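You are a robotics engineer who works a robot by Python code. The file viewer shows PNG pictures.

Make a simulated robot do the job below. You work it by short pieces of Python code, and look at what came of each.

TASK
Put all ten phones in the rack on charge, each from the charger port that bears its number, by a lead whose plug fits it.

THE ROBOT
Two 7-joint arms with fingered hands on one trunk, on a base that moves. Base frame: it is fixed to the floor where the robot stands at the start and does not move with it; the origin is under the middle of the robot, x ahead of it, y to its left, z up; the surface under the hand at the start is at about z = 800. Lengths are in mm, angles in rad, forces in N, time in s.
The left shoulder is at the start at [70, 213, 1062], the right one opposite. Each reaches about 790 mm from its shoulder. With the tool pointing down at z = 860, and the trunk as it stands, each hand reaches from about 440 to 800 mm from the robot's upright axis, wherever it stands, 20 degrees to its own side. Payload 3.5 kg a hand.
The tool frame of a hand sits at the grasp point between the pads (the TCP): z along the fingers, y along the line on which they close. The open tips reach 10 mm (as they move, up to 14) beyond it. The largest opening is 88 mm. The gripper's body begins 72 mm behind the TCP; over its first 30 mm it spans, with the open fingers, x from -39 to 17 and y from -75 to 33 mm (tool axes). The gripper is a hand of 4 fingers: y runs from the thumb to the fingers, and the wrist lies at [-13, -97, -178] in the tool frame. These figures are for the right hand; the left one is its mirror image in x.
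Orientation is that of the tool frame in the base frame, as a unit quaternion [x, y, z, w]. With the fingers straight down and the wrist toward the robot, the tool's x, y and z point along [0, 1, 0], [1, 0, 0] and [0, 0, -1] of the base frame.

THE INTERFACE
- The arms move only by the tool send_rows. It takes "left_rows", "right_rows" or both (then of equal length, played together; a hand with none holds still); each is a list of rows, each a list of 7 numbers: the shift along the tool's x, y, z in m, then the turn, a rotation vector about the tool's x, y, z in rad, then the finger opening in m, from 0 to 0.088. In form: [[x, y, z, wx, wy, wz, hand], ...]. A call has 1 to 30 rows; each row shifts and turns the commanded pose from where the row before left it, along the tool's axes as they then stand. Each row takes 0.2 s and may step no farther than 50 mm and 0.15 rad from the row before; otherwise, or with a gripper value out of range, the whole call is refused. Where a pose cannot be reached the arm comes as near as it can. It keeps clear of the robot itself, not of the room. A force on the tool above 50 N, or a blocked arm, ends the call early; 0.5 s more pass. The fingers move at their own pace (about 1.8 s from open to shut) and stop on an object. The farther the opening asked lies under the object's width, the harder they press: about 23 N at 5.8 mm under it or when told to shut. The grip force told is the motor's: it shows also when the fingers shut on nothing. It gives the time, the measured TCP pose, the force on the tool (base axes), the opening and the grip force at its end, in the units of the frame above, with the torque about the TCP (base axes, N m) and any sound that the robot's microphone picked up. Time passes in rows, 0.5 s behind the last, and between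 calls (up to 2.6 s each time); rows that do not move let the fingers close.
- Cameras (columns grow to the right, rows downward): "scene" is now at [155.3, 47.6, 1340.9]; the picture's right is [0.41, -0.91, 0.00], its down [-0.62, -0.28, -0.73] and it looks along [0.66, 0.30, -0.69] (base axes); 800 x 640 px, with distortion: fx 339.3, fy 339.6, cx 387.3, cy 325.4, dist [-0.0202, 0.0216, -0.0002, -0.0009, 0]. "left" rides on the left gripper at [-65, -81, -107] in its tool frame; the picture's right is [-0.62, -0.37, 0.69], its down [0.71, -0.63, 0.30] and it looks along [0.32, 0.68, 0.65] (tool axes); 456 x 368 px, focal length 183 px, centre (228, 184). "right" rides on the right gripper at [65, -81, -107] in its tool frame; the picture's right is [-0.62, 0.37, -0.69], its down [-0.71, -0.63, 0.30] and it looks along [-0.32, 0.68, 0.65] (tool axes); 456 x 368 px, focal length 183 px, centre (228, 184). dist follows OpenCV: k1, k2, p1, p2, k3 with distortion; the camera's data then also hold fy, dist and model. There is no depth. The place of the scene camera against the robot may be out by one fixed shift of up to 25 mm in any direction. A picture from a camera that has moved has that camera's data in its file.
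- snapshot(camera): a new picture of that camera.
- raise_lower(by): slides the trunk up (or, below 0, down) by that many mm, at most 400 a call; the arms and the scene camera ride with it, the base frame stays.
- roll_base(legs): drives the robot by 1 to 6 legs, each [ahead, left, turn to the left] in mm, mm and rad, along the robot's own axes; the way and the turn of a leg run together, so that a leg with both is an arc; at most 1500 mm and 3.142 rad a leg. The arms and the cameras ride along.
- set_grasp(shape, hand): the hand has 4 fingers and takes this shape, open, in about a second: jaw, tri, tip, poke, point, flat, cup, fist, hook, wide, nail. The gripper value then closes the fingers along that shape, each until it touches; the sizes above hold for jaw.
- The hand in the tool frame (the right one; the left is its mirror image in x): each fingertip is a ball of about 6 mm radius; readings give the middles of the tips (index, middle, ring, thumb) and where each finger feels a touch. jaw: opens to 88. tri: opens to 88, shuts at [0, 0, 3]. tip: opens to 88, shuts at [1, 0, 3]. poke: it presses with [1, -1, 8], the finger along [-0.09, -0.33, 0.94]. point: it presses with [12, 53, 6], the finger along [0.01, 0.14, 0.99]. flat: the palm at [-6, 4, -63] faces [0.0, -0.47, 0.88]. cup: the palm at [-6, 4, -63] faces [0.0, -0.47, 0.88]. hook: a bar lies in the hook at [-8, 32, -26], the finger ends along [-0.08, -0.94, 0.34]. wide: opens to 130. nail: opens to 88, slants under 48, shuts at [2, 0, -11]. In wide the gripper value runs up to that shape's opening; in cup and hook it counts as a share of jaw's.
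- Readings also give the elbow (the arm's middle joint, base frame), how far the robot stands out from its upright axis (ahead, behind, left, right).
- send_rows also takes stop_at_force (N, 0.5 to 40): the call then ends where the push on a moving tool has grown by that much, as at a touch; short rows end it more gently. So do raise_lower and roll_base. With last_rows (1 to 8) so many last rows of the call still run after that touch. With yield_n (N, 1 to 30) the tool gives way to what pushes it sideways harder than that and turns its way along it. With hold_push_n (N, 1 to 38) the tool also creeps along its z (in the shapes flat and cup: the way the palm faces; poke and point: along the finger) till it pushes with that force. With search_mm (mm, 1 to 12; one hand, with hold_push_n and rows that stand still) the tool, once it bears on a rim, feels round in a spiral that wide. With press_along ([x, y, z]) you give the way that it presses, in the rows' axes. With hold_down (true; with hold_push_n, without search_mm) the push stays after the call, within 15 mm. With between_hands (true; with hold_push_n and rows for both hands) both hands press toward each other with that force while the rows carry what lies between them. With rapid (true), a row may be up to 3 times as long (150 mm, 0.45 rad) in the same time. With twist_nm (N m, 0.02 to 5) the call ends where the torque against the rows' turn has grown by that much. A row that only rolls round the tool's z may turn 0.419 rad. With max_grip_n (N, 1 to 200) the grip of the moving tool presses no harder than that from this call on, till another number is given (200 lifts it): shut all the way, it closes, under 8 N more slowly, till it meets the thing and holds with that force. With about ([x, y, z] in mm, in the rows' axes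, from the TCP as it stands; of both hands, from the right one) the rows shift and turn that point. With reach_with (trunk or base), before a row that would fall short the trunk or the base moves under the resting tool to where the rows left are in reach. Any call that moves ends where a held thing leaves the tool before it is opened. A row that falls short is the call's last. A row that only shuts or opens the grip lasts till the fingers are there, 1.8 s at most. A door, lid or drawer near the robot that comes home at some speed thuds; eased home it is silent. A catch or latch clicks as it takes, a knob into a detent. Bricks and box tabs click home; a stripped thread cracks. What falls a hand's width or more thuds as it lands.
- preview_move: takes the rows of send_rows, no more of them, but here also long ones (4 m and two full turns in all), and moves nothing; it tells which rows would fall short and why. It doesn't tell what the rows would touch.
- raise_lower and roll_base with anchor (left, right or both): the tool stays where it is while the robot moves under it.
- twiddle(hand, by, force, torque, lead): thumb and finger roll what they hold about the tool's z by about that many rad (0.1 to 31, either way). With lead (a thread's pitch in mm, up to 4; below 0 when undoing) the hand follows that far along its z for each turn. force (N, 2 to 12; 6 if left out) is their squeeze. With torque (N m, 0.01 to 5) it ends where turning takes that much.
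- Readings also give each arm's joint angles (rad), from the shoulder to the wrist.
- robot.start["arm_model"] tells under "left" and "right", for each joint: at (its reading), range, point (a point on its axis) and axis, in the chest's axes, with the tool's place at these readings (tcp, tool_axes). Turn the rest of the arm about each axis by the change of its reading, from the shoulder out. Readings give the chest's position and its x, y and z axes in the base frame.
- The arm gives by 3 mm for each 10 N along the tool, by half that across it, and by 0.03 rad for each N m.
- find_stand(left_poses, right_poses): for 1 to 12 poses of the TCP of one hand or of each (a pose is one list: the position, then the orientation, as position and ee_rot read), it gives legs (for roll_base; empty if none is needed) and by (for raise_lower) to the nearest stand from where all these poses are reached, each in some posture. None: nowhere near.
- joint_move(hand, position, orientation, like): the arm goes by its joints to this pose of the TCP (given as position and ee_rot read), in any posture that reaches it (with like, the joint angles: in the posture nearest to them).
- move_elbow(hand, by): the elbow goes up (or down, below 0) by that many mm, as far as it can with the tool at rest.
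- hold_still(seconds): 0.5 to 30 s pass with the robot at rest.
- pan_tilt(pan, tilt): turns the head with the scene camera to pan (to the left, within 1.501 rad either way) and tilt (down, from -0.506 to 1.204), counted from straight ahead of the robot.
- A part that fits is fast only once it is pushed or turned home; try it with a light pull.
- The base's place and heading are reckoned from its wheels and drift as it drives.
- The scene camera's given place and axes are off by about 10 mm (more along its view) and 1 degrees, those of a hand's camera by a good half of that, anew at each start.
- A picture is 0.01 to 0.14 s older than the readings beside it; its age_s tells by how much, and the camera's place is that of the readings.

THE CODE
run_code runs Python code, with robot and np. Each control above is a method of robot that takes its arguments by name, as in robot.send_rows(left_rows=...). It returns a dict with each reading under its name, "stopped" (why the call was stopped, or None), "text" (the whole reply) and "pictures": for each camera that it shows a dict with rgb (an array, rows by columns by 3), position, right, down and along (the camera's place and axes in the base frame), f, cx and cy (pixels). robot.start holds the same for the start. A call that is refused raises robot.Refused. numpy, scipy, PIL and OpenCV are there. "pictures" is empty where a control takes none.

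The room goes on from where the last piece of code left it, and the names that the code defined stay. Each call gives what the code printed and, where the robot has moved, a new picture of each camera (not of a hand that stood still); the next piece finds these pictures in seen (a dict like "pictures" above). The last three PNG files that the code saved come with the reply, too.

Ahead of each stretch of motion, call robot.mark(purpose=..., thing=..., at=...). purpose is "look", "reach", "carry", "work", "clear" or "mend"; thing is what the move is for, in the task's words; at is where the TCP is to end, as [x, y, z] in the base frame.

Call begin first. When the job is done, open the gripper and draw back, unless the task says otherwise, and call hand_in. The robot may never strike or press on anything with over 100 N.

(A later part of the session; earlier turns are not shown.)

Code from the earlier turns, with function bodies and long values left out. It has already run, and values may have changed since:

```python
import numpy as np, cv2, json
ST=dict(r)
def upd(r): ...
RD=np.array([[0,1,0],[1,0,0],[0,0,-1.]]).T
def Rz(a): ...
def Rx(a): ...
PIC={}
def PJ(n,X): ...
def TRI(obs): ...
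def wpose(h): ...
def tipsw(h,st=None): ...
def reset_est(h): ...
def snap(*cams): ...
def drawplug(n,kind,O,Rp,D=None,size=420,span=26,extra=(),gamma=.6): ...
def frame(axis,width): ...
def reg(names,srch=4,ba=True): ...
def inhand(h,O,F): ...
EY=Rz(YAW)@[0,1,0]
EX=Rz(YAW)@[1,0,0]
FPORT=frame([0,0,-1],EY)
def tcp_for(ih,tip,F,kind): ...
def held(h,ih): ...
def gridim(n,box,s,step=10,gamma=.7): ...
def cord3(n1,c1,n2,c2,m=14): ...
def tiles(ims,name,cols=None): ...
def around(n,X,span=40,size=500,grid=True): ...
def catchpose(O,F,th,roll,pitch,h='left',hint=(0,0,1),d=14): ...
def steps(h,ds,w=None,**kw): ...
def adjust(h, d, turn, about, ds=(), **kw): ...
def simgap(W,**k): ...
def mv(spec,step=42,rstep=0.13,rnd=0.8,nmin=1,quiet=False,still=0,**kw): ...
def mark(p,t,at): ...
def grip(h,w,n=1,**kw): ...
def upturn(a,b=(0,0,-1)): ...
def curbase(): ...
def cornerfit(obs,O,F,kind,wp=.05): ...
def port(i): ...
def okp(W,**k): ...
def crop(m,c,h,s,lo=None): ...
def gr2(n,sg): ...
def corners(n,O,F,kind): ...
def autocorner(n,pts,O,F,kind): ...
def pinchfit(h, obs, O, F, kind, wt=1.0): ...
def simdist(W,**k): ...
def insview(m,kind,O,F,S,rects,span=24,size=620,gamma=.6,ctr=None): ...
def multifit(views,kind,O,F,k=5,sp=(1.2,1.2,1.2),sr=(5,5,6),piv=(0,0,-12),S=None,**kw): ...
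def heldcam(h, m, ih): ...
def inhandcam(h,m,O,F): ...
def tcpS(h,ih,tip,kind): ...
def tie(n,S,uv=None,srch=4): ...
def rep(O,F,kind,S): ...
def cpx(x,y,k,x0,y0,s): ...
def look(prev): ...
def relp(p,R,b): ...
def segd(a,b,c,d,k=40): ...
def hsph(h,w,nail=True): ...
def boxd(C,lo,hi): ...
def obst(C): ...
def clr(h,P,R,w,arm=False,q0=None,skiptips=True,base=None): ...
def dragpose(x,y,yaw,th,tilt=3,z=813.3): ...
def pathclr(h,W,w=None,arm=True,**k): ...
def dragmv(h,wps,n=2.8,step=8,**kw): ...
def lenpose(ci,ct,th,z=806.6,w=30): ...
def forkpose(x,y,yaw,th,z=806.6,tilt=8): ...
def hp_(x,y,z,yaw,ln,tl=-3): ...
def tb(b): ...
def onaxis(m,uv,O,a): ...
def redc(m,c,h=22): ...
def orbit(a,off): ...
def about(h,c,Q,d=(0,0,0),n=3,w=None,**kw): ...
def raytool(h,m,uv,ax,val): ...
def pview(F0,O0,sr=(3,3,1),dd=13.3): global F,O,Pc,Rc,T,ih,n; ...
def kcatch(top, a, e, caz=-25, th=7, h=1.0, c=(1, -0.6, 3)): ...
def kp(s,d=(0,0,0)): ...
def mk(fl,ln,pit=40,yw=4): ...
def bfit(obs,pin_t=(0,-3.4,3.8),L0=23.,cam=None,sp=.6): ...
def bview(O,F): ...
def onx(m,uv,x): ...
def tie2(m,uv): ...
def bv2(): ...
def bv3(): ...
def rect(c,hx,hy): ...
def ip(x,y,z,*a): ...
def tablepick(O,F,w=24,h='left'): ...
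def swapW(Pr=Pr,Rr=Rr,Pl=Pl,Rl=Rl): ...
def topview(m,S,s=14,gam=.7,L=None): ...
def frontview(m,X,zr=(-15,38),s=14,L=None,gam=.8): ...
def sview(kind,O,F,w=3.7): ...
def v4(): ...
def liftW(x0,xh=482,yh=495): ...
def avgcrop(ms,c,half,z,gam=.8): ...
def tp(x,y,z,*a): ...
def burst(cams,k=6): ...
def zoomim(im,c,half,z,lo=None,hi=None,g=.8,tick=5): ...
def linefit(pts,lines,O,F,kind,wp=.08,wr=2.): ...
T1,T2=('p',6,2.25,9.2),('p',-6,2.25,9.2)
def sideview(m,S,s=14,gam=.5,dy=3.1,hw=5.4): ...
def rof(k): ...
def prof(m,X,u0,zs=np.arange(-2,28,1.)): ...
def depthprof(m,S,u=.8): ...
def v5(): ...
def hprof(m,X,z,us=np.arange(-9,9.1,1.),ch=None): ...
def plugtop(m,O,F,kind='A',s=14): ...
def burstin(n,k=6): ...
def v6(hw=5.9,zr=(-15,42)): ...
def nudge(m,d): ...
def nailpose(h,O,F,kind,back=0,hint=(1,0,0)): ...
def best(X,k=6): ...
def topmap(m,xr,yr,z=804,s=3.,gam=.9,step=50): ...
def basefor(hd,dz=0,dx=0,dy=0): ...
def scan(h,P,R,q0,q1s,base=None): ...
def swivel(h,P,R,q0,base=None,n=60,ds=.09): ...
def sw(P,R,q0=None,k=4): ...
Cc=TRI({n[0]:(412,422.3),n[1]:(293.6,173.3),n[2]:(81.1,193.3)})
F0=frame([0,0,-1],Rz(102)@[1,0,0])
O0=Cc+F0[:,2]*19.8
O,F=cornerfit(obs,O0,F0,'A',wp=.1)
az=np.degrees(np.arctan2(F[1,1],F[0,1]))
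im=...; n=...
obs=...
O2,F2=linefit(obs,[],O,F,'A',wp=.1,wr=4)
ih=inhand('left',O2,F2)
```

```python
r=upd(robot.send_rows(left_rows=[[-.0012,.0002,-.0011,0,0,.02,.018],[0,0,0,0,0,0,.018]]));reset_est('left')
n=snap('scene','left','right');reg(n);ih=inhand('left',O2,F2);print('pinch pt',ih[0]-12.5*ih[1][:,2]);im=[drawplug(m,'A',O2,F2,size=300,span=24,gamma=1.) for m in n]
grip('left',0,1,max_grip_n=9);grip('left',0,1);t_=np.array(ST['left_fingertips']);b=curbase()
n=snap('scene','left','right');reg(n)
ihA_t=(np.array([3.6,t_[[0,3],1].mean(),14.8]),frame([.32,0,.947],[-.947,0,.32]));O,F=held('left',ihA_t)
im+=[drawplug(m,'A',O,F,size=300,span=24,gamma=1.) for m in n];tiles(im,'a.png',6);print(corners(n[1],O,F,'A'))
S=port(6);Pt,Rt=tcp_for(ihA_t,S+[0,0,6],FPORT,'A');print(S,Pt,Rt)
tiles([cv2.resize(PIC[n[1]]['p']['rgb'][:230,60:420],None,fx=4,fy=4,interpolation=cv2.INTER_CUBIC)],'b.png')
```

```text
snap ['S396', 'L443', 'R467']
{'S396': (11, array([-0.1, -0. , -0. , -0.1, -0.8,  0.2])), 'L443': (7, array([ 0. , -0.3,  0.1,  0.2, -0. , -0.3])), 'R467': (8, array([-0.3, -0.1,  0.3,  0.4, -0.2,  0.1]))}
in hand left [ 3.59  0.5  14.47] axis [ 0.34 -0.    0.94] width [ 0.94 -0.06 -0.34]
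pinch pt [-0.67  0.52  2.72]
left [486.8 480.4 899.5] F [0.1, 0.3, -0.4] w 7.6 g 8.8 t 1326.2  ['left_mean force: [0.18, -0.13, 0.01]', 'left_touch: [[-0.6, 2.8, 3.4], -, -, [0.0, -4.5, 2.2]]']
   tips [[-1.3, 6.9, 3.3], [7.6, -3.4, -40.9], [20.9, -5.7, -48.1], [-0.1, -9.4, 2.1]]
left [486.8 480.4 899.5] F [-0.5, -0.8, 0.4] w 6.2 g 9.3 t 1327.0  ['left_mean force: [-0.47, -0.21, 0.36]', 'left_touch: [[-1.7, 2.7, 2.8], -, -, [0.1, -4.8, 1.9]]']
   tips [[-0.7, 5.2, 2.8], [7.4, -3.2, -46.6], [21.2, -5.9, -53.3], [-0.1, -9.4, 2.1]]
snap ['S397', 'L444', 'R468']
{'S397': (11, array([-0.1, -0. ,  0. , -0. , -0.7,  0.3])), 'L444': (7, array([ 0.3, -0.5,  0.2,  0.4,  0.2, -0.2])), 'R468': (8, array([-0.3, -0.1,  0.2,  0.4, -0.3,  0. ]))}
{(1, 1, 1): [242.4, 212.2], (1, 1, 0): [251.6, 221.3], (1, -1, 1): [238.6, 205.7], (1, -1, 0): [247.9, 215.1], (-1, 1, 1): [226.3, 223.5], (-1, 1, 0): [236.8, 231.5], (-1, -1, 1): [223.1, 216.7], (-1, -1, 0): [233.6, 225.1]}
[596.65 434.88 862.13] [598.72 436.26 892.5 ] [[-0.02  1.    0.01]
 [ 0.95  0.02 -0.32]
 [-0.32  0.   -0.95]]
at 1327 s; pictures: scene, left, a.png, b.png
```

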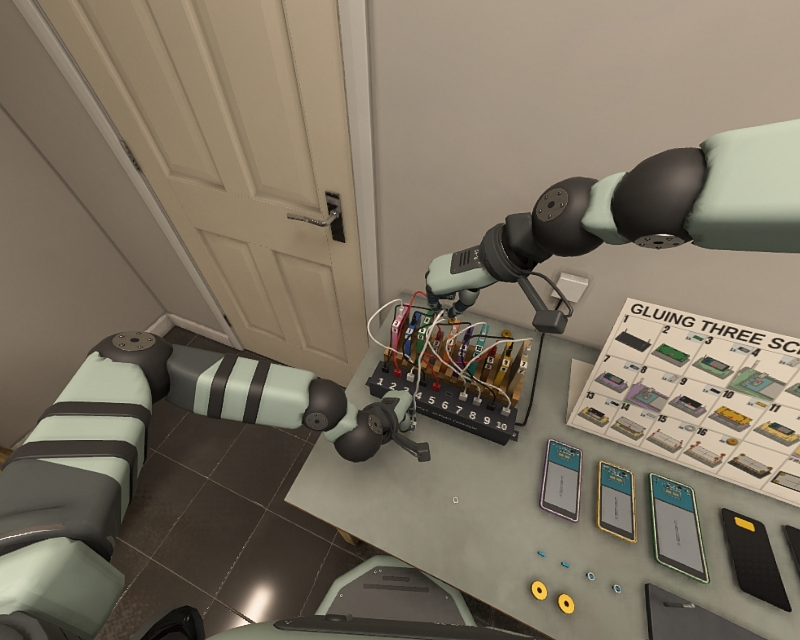

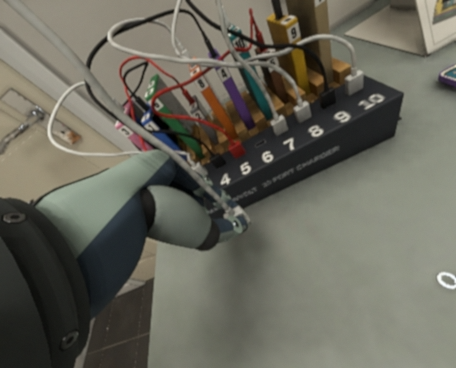

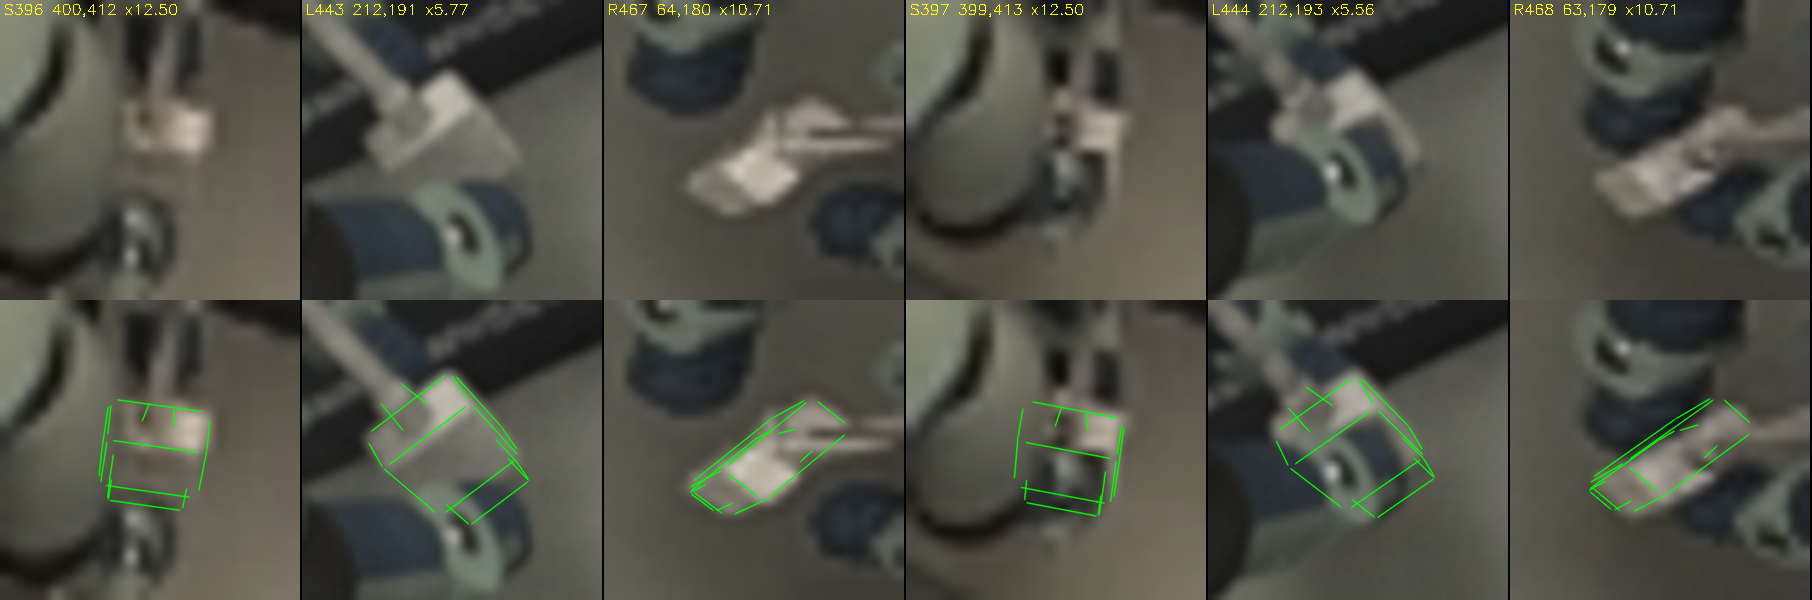

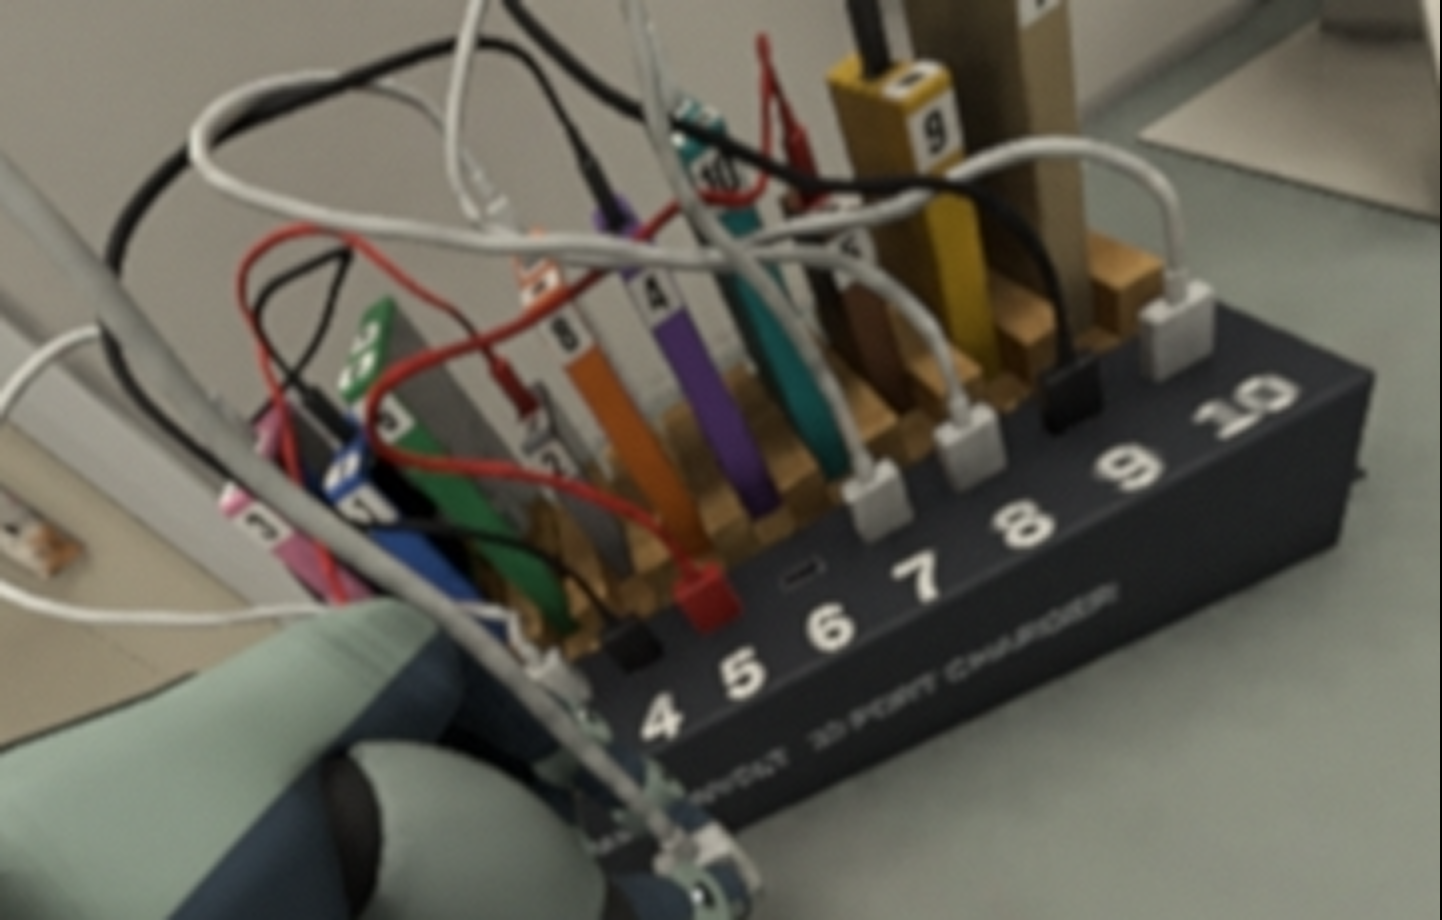

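```python
X=np.array([600,470,930.])
tiles([around(m,X,110,640,True) for m in n]+[around('R453',X,110,640,True),around('L438',X,110,640,True),around('R458',X,110,640,True)],'a.png',3)
```

```text
at 1327 s; pictures: a.png
```

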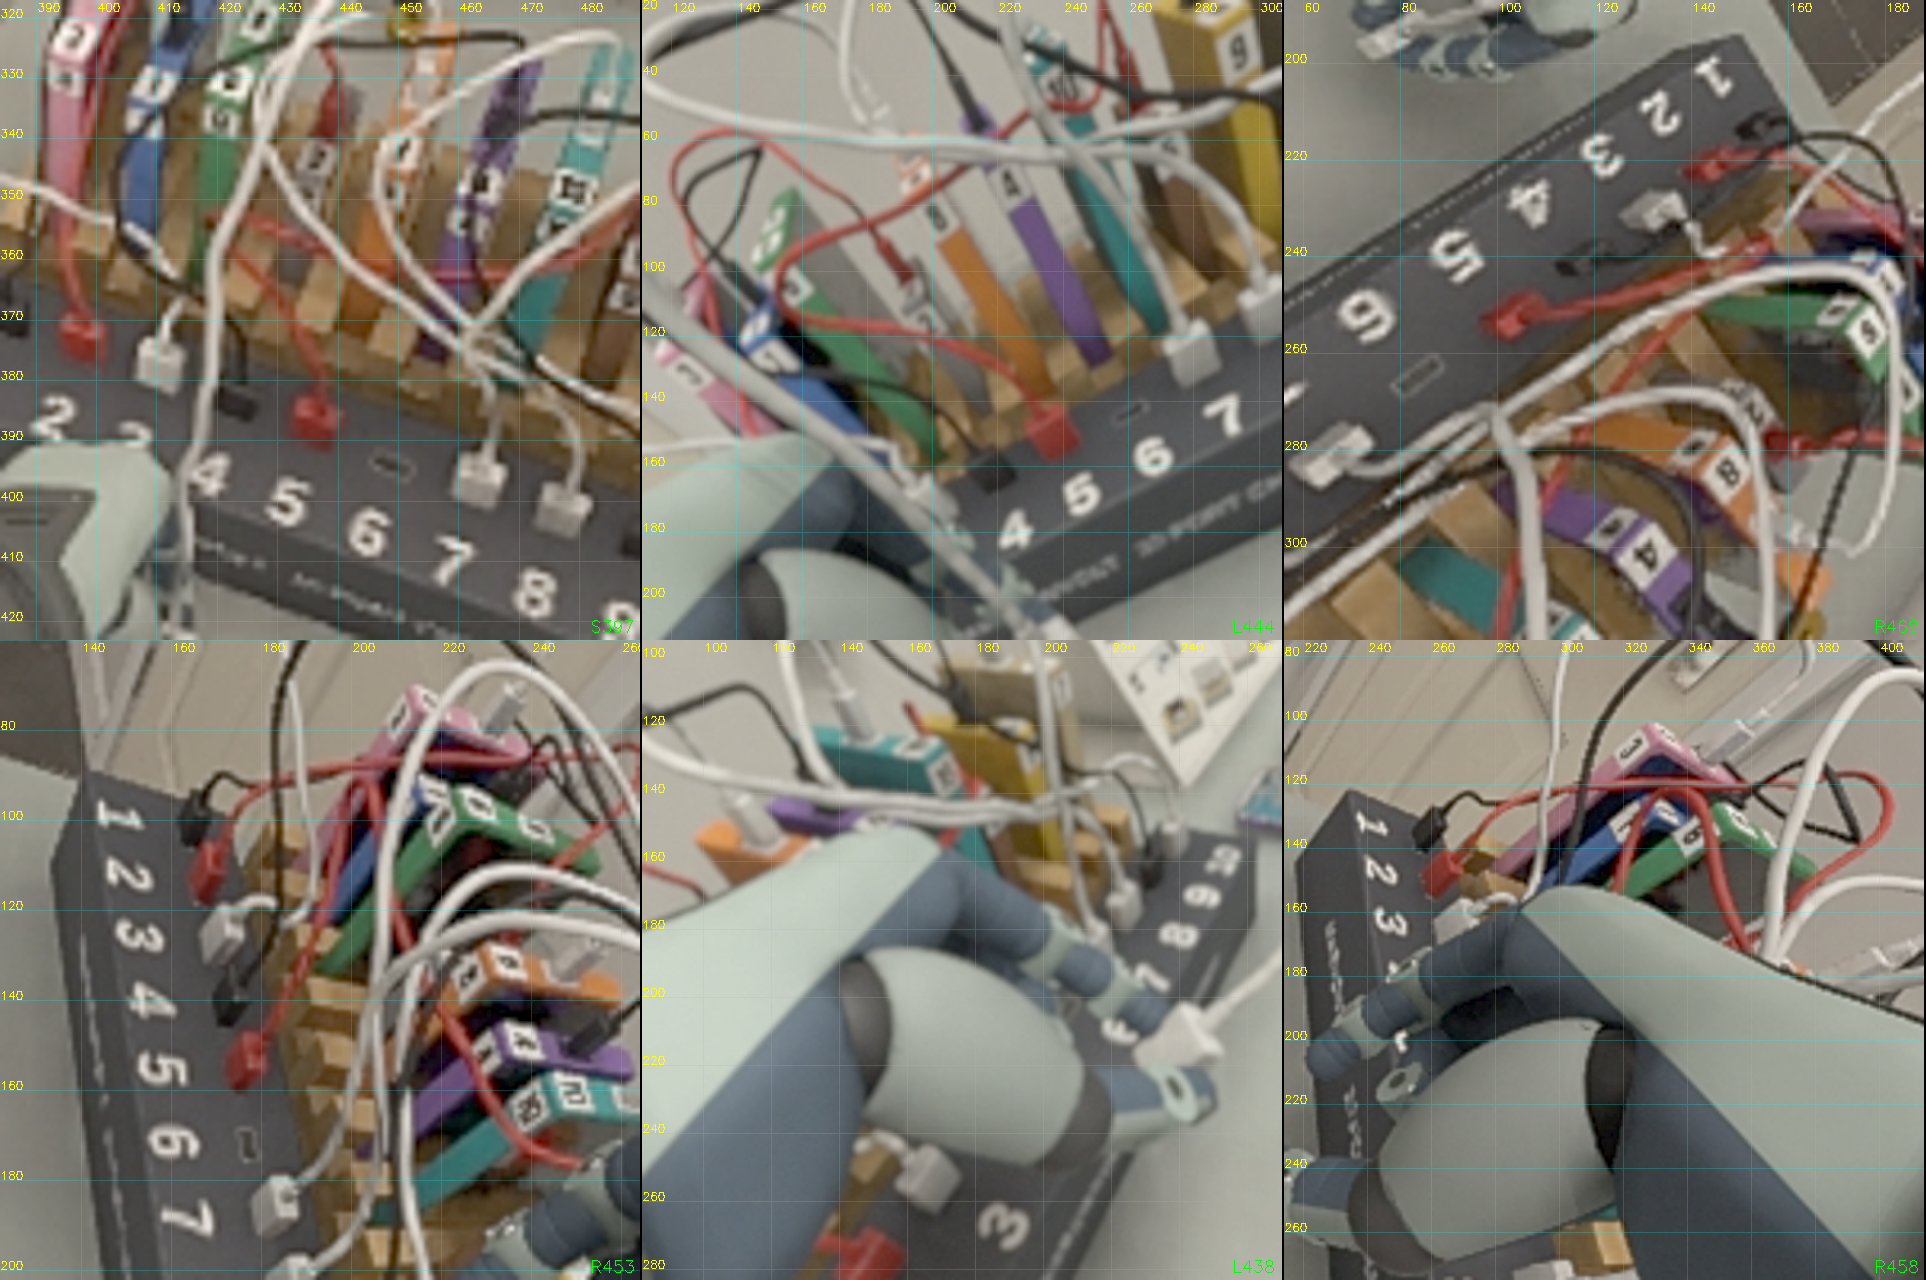

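```python
red=cord3('L444',[(236,144),(229,134),(215,125),(190,119),(165,117),(155,112),(154,103),(160,94),(180,84),(200,73),(220,57)],'R468',[(104,253),(112,251),(125,248),(140,243),(150,239),(156,237),(152,241),(140,252),(128,263),(117,277),(108,295)],16)
w8=cord3('L444',[(300,100),(295,85),(282,70),(265,64),(240,64),(200,62),(160,59),(125,50),(111,40),(112,28),(130,20),(150,20),(170,28),(180,45)],'R453',[(185,200),(195,196),(202,188),(204,175),(204,155),(205,130),(207,105),(212,82),(220,69),(230,65),(243,72),(255,88),(263,110)],18)
print(red.round(0));print(w8.round(0))
def cordclr(h,P,R,w,C):
    L=hsph(h,w,False);X=P+L[:,:3]@R.T;C=np.array(C)[:,:3];Cd=np.concatenate([np.linspace(C[i],C[i+1],6) for i in range(len(C)-1)])
    d=np.linalg.norm(X[:,None]-Cd[None],axis=2)-L[:,3:4]-1.8;i,j=np.unravel_index(d.argmin(),d.shape);return round(float(d.min())),int(i),Cd[j].round().tolist()
for d in([-40,4,7],[-8,1,4],[0,0,0],[0,0,-15],[0,0,-26]):
    print(d,cordclr('left',Pt+d,Rt,4,red),cordclr('left',Pt+d,Rt,4,w8),clr('left',Pt+d,Rt,4,True))
```

```text
[[596. 462. 882.   1.   0.]
 [592. 462. 902.   0.  21.]
 [592. 467. 916.   0.  36.]
 [595. 475. 926.   0.  49.]
 [598. 484. 935.   0.  62.]
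 [601. 495. 942.   0.  76.]
 [604. 506. 949.   0.  89.]
 [608. 517. 957.   0. 103.]
 [602. 513. 969.   0. 117.]
 [600. 500. 975.   0. 131.]
 [601. 488. 975.   0. 143.]
 [602. 476. 972.   0. 155.]
 [603. 465. 970.   0. 167.]
 [604. 454. 969.   0. 178.]
 [607. 442. 968.   0. 190.]
 [612. 431. 968.   0. 202.]]
[[ 594.  376.  892.    0.    0.]
 [ 597.  377.  912.    0.   20.]
 [ 597.  385.  931.    0.   41.]
 [ 591.  399.  947.    0.   63.]
 [ 589.  414.  957.    0.   81.]
 [ 587.  428.  966.    0.   98.]
 [ 586.  440.  975.    0.  113.]
 [ 585.  453.  984.    0.  129.]
 [ 585.  465.  992.    0.  143.]
 [ 585.  476. 1000.    0.  157.]
 [ 587.  486. 1008.    0.  170.]
 [ 593.  496. 1018.    0.  185.]
 [ 607.  502. 1028.    0.  203.]
 [ 625.  493. 1031.    0.  223.]
 [ 648.  483. 1025.    0.  248.]
 [ 665.  473. 1016.    0.  271.]
 [ 572.  453. 1010.    0.  367.]
 [ 577.  454.  999.    0.  379.]]
[-40, 4, 7] (1, 3, [604.0, 458.0, 969.0]) (3, 3, [585.0, 445.0, 979.0]) (39, {}, 0.66)
[-8, 1, 4] (-18, 14, [603.0, 472.0, 971.0]) (-10, 15, [585.0, 469.0, 995.0]) (14, {'phones': (14, 2)}, 0.6)
[0, 0, 0] (-23, 14, [603.0, 470.0, 970.0]) (-14, 15, [585.0, 467.0, 994.0]) (6, {'phones': (6, 2)}, 0.58)
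[0, 0, -15] (-8, 14, [603.0, 467.0, 970.0]) (-3, 15, [585.0, 460.0, 989.0]) (6, {'phones': (6, 2)}, 0.57)
[0, 0, -26] (-10, 14, [597.0, 481.0, 932.0]) (6, 15, [585.0, 455.0, 985.0]) (6, {'phones': (6, 2)}, 0.57)
at 1327 s; pictures: none, as the robot has not moved
```

```python
P,R=wpose('left');Pv=np.array([615,380,1092.]);Rv=Rz(68)@Rx(3)@RD
W={'left':[(P+[8,-22,5],Rz(-8)@R,0),(Pt+[-80,6,6],Rt,0),(Pt+[-30,1,4],Rt,0,16),(Pt+[-8,0,3],Rt,0,11),(Pt,Rt,0,7)],'right':[(np.array([552,428,1160.]),Rz(90)@Rx(-6)@RD,0),(np.array([585,392,1120.]),Rz(76)@RD,0),(Pv,Rv,0,14)]}
simgap(W,step=26);simdist(W,step=26);pathclr('left',W,step=26)
if 14<t_[0,1]-t_[3,1]<18 and okp(W,step=26):
    mark('carry','charger plug to port 6',Pt);r=mv(W,step=26,still=2)
    n=snap('scene','left','right');reg(n);print(ST['left_fingertips'],ST['right_fingertips'])
    O,F=held('left',ihA_t);B_=burst(['left','right'],6);print(corners(n[1],O,F,'A'));print(corners(n[2],O,F,'A'))
    for m in n[1:]: print([PJ(m,S+a*EX+b_*EY).round(1) for a,b_ in((-3.1,-7),(3.1,-7),(-3.1,7))])
    tiles([zoomim(B_['left'],(242,218),20,22,hi=170),zoomim(B_['right'],PJ(n[2],S+[0,0,14]),12,36,hi=170)],'a.png')
```

```text
gaps [144, 132, 120, 113, 109, 105, 97, 92, 89, 88]
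dist [272, 265, 258, 248, 236, 227, 219, 213, 208, 206]
['61', '54', '44', '39', '37', '36', '28', '18pho', '10pho', '7pho']
left [599.5 435.7 892.3] F [-0.4, 0.3, 0.2] w 6.1 g 9.1 t 1330.2  ['left_mean force: [-0.15, 0.1, -0.16]', 'left_touch: [[-0.5, 2.6, 3.0], -, -, [-0.9, -4.9, 2.3]]']
   err [ 1.5 -1.  -0.3] [-0.2 -0.   0. ] q [1.4, 0.2, 1.2, 1.5, 0.5, 0.5, -0.7]
right [ 615.6  379.6 1093.1] F [0.5, 0.0, 0.0] w 0.4 g 6.2 t 1330.2  ['right_mean force: [-0.14, -0.04, -0.24]', 'right_touch: [[2.1, 3.4, 4.6], -, -, [1.8, -3.5, 3.9]]']
   err [ 1.1 -0.8  2.1] [-0.  -0.2  0.1] q [2.5, 0.6, 0.5, 2.0, 0.2, -0.2, -1.1]
snap ['S398', 'L445', 'R469']
{'S398': (11, array([-0.1, -0. , -0. , -0.1, -0.7,  0.4])), 'L445': (9, array([ 0.1, -0.5, -0.1, -0. , -0.3, -0.2])), 'R469': (6, array([ 0.1, -0.5,  0.3,  0.7,  0.5,  0.5]))}
[[-1.5, 6.7, 2.4], [6.0, -1.6, -49.9], [21.5, -4.2, -55.2], [-0.1, -9.4, 2.1]] [[1.4, 6.8, 3.7], [-7.3, -2.2, -49.5], [-20.6, -3.0, -55.8], [1.3, -8.0, 2.9]]
{(1, 1, 1): [242.7, 212.1], (1, 1, 0): [251.9, 221.2], (1, -1, 1): [238.9, 205.6], (1, -1, 0): [248.1, 215.0], (-1, 1, 1): [226.6, 223.4], (-1, 1, 0): [237.1, 231.4], (-1, -1, 1): [223.4, 216.6], (-1, -1, 0): [233.9, 224.9]}
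{(1, 1, 1): [135.1, 215.5], (1, 1, 0): [131.2, 218.3], (1, -1, 1): [139.7, 216.8], (1, -1, 0): [135.6, 219.5], (-1, 1, 1): [138.3, 206.3], (-1, 1, 0): [134.4, 209.4], (-1, -1, 1): [142.8, 207.7], (-1, -1, 0): [138.7, 210.7]}
[array([256. , 228.4]), array([252.9, 223.3]), array([243.8, 236.8])]
[array([128.9, 219.2]), array([132.6, 220.2]), array([131.7, 211.5])]
at 1330 s; pictures: scene, right, left, a.png
```

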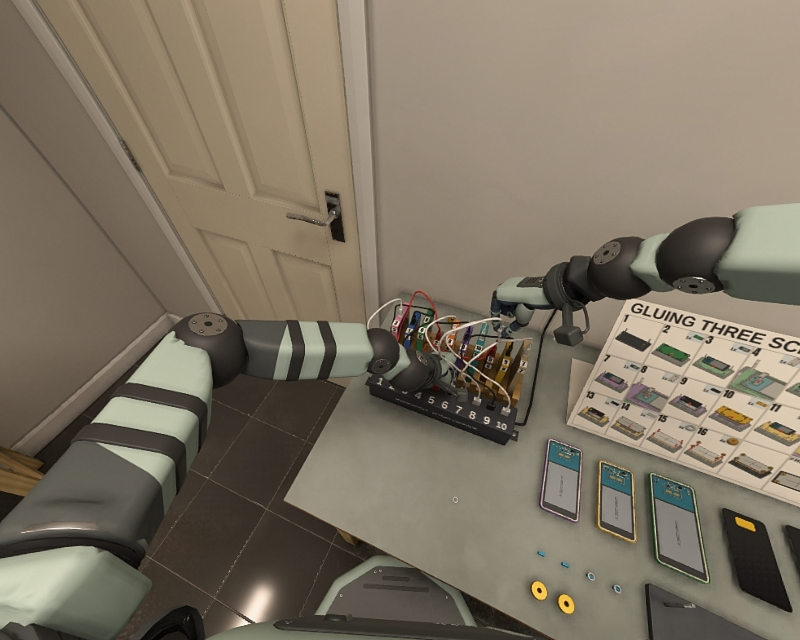

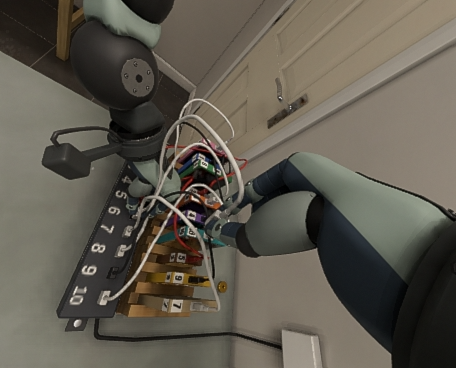

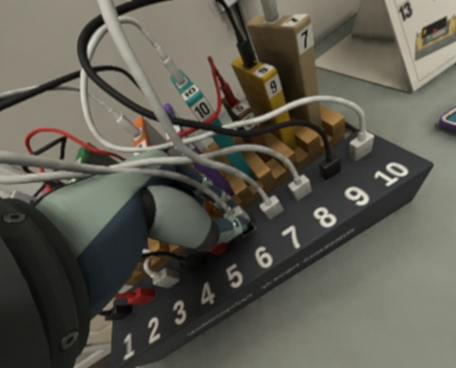

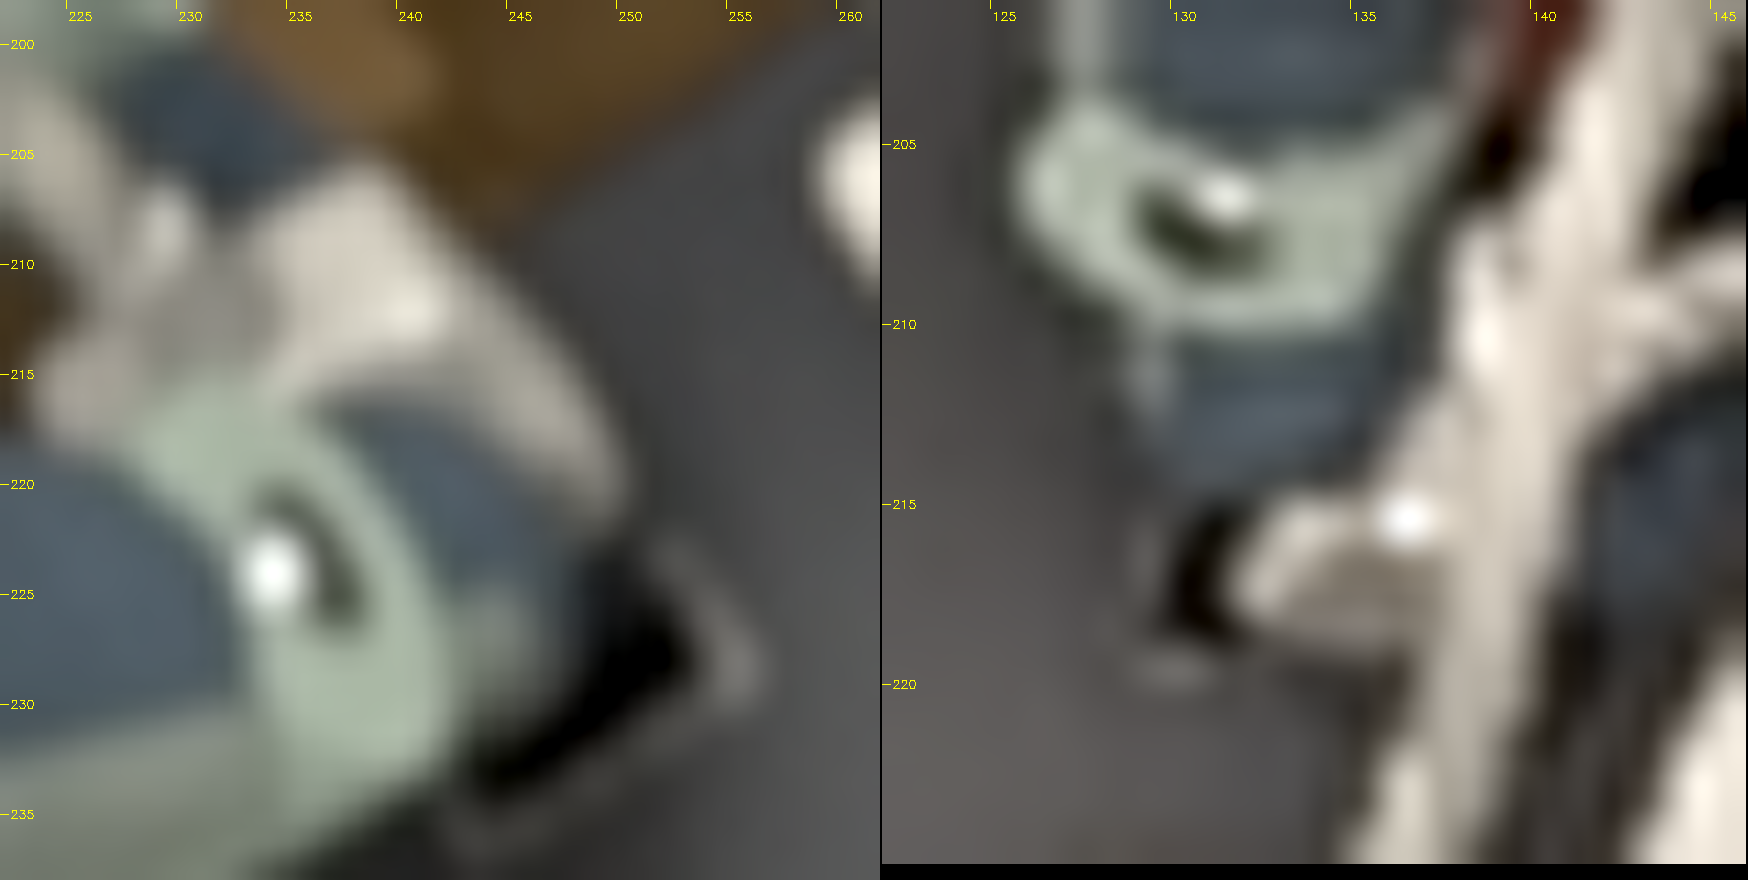

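```python
pts=[(n[1],(1,-1,1),(238.8,205.6)),(n[1],(1,1,1),(242.2,212.2)),(n[1],(1,1,0),(250.9,221.2)),(n[1],(-1,-1,1),(223.4,215.8)),
(n[2],(1,1,1),(135.3,215.3)),(n[2],(1,1,0),(131.6,218.1))]
O2,F2=linefit(pts,[(n[1],(1,-1,1),(1,-1,0),(246.5,212.5)),(n[1],(1,-1,1),(-1,-1,1),(234,208.4)),(n[2],(1,1,0),(1,-1,0),(135,219.2))],O,F,'A',wp=.15,wr=4);rep(O2,F2,'A',S);inhand('left',O2,F2)
tiles([insview(m,'A',O2,F2,S,[(S,2.9,6.7)],22,450,ctr=S+[0,0,14]) for m in n[1:]],'a.png')
```

```text
res [ 0.1  0.1 -0.2 -0.3  0.2 -0.4  0.1 -0.3 -0.  -0.2 -0.1 -0.  -0.6  0.4 -0. ]
tip [ 0.91 -1.47  7.12] tilt [ 0.9 -0.4] yaw -3.3
in hand left [ 3.02 -1.81 14.  ] axis [0.32 0.02 0.95] width [-0.95 -0.06  0.32]
at 1330 s; pictures: a.png
```

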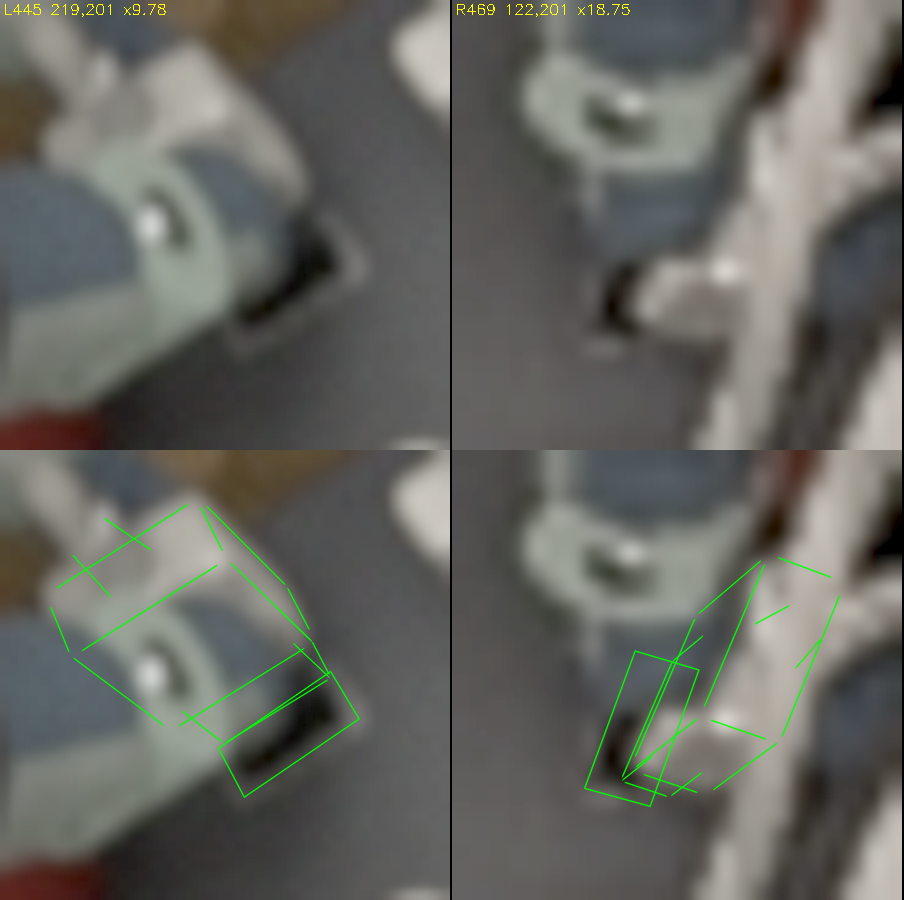

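```python
tip=O2+9.2*F2[:,2];ihc=inhandcam('left',n[1],O2,F2)
mark('work','charger plug into port 6',wpose('left')[0]+[-.8,1.1,-15])
r=adjust('left',np.array([-.8,1.1,-2.2]),upturn(F2[:,2])*.8+[0,0,3.],tip,[[0,0,-2.0],[0,0,0]])
n=snap('scene','left','right');reg(n);O,F=heldcam('left',n[1],ihc);rep(O,F,'A',S);print(ST['left_fingertips'])
B_=burst(['left','right'],6);print(corners(n[1],O,F,'A'));print(corners(n[2],O,F,'A'))
for m in n[1:]: print([PJ(m,S+a*EX+b_*EY).round(1) for a,b_ in((-3.1,-7),(3.1,-7),(-3.1,7))],[PJ(m,O+F@c[1:]).round(1) for c in(T1,T2)])
tiles([zoomim(B_['left'],(242,218),20,22,hi=120,g=.7),zoomim(B_['right'],PJ(n[2],S+[0,0,14]),12,36,hi=150,g=.7)],'a.png')
```

```text
left [600.3 438.  888.3] F [1.0, -0.1, 1.3] w 6.1 g 9.5 t 1331.0  ['left_touch: [[-0.7, 3.3, 3.2], -, -, [-0.4, -5.3, 1.9]]']
   moved [ 1.07  2.77 -4.37]
snap ['S399', 'L446', 'R470']
{'S399': (11, array([-0.1, -0. , -0. , -0. , -0.7,  0.5])), 'L446': (10, array([ 0.2, -0.5, -1.1, -0.4, -0.3, -0.6])), 'R470': (6, array([ 0.2, -0.5,  0.3,  0.7,  0.6,  0.5]))}
tip [1.01 0.93 3.42] tilt [0.2 0.1] yaw -0.2
[[-1.5, 6.7, 2.4], [6.0, -1.6, -49.9], [21.5, -4.2, -55.2], [-0.1, -9.4, 2.1]]
{(1, 1, 1): [242.5, 212.0], (1, 1, 0): [251.6, 220.9], (1, -1, 1): [239.1, 205.2], (1, -1, 0): [248.2, 214.4], (-1, 1, 1): [225.9, 222.5], (-1, 1, 0): [236.4, 230.3], (-1, -1, 1): [223.1, 215.4], (-1, -1, 0): [233.5, 223.6]}
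{(1, 1, 1): [135.1, 214.8], (1, 1, 0): [131.4, 217.6], (1, -1, 1): [139.7, 216.2], (1, -1, 0): [135.8, 218.9], (-1, 1, 1): [138.4, 205.7], (-1, 1, 0): [134.6, 208.8], (-1, -1, 1): [142.8, 207.2], (-1, -1, 0): [138.9, 210.1]}
[array([256.9, 226.2]), array([253.9, 220.7]), array([244.1, 234.1])] [array([252.9, 224.4]), array([241.9, 231.1])]
[array([128.8, 219.2]), array([132.6, 220.2]), array([131.6, 211.5])] [array([130.9, 218. ]), array([133.4, 211.4])]
at 1331 s; pictures: scene, left, a.png
```

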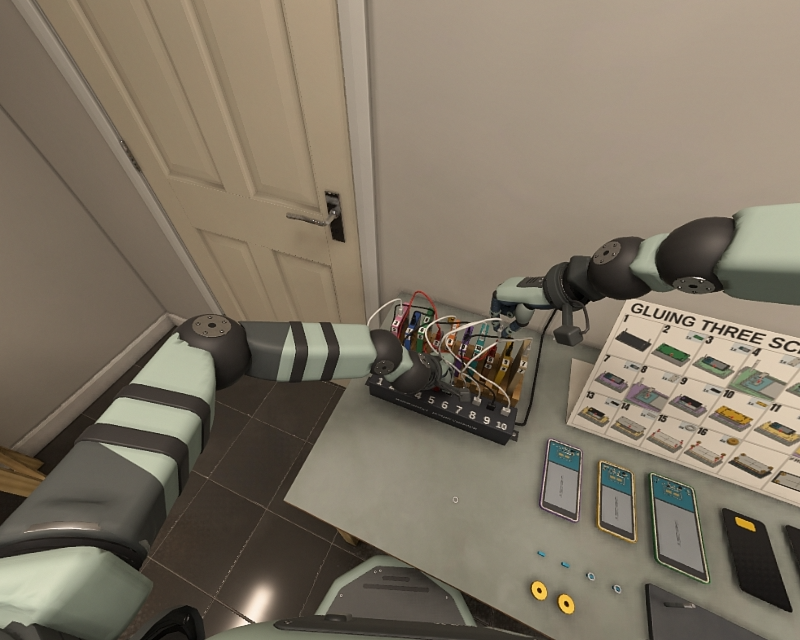

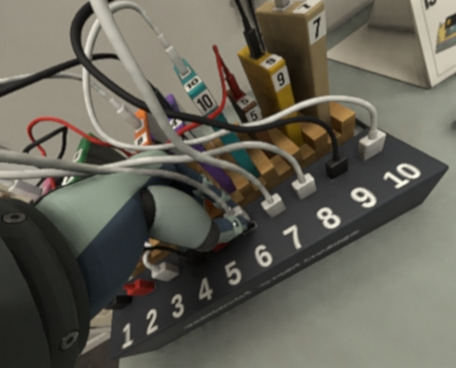

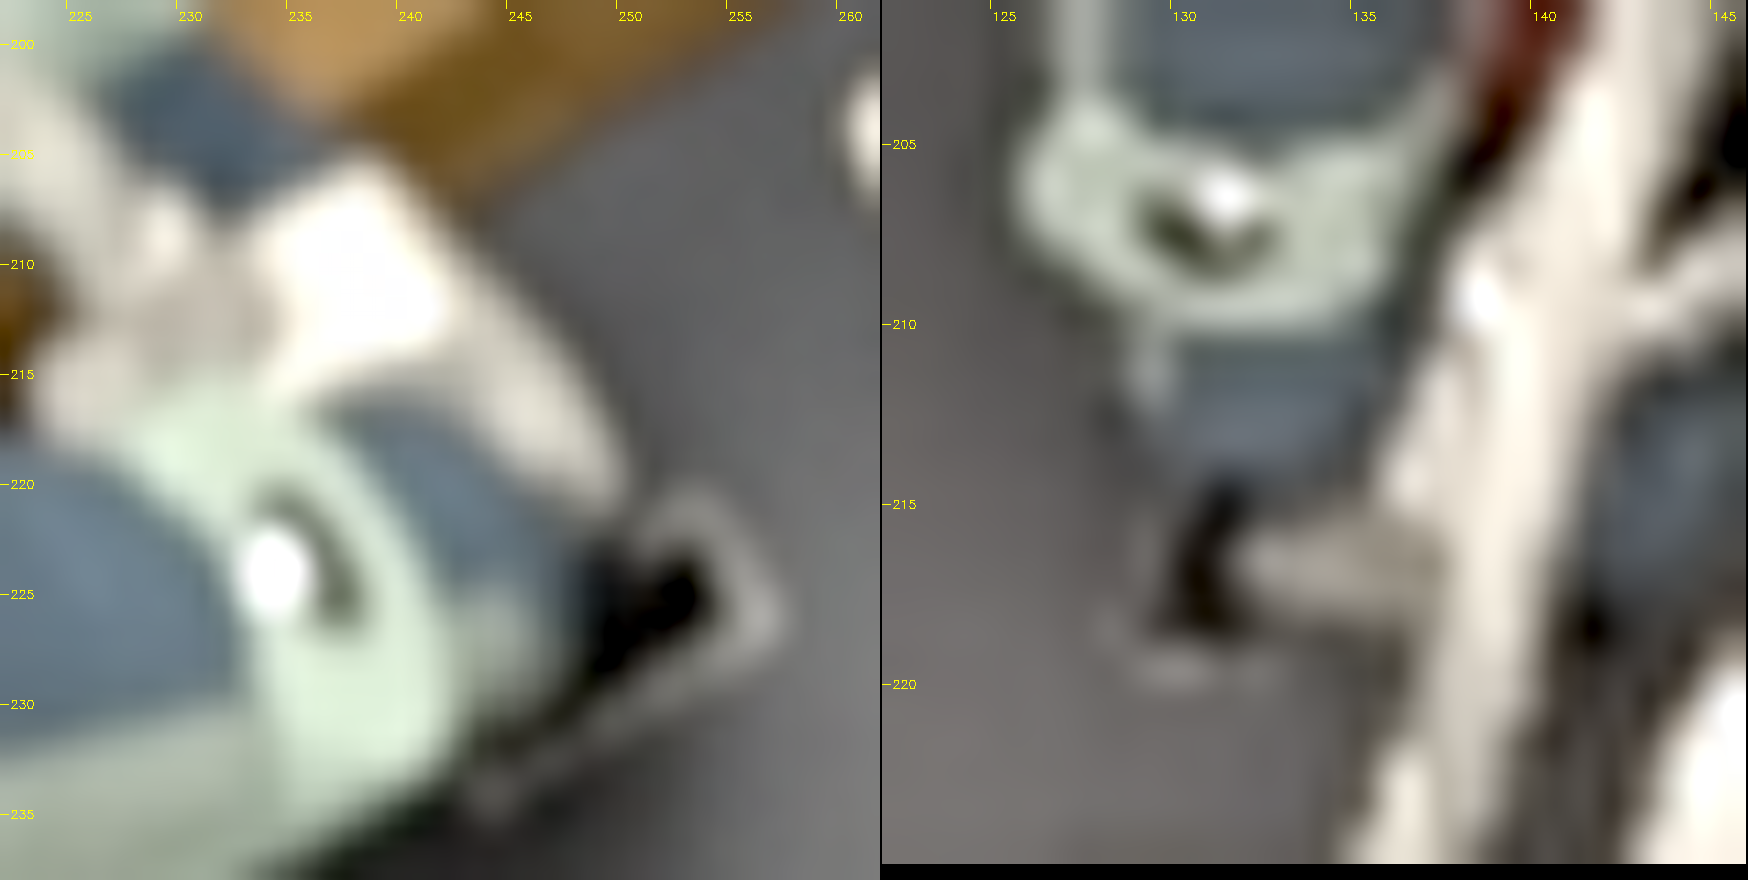

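```python
r=steps('left',[[-.9,-1.0,-.9],[0,0,0],[0,0,0]])
n=snap('scene','left','right');reg(n);O,F=heldcam('left',n[1],ihc);rep(O,F,'A',S);print(ST['left_fingertips'])
B_=burst(['left','right'],6);print(corners(n[1],O,F,'A'));print(corners(n[2],O,F,'A'))
for m in n[1:]: print([PJ(m,S+a*EX+b_*EY).round(1) for a,b_ in((-3.1,-7),(3.1,-7),(-3.1,7))],[PJ(m,O+F@c[1:]).round(1) for c in(T1,T2)])
tiles([zoomim(B_['left'],(242,218),20,22,hi=120,g=.7),zoomim(B_['right'],PJ(n[2],S+[0,0,14]),12,36,hi=150,g=.7)],'a.png')
```

```text
left [597.9 437.1 889.6] F [0.1, 0.3, -0.1] w 6.1 g 8.9 t 1331.7  ['left_mean force: [0.69, -0.08, 0.84]', 'left_touch: [[-2.1, 3.3, 3.2], -, -, [-0.7, -4.6, 1.9]]']
   moved [-2.23 -0.61  1.3 ]
snap ['S400', 'L447', 'R471']
{'S400': (11, array([-0.1, -0. ,  0. , -0. , -0.6,  0.4])), 'L447': (10, array([ 0.3,  0.1,  0.4, -0. , -0.1,  0.5])), 'R471': (5, array([ 0.1, -0.6,  0.3,  0.8,  0.5,  0.5]))}
tip [-0.92  0.37  2.8 ] tilt [0.2 0.1] yaw -0.3
[[-1.5, 6.7, 2.4], [6.0, -1.6, -49.9], [21.5, -4.2, -55.2], [-0.1, -9.4, 2.1]]
{(1, 1, 1): [242.5, 212.0], (1, 1, 0): [251.6, 220.9], (1, -1, 1): [239.1, 205.2], (1, -1, 0): [248.2, 214.4], (-1, 1, 1): [225.9, 222.5], (-1, 1, 0): [236.4, 230.3], (-1, -1, 1): [223.1, 215.4], (-1, -1, 0): [233.5, 223.6]}
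{(1, 1, 1): [133.7, 214.9], (1, 1, 0): [130.0, 217.7], (1, -1, 1): [138.3, 216.3], (1, -1, 0): [134.4, 219.0], (-1, 1, 1): [137.0, 205.8], (-1, 1, 0): [133.2, 208.9], (-1, -1, 1): [141.4, 207.2], (-1, -1, 0): [137.5, 210.2]}
[array([255.2, 224.5]), array([252.4, 219.1]), array([242.5, 232.4])] [array([252.9, 224.4]), array([241.9, 231.1])]
[array([128.8, 219.2]), array([132.6, 220.3]), array([131.7, 211.6])] [array([129.6, 218.1]), array([132. , 211.5])]
at 1332 s; pictures: scene, a.png
```

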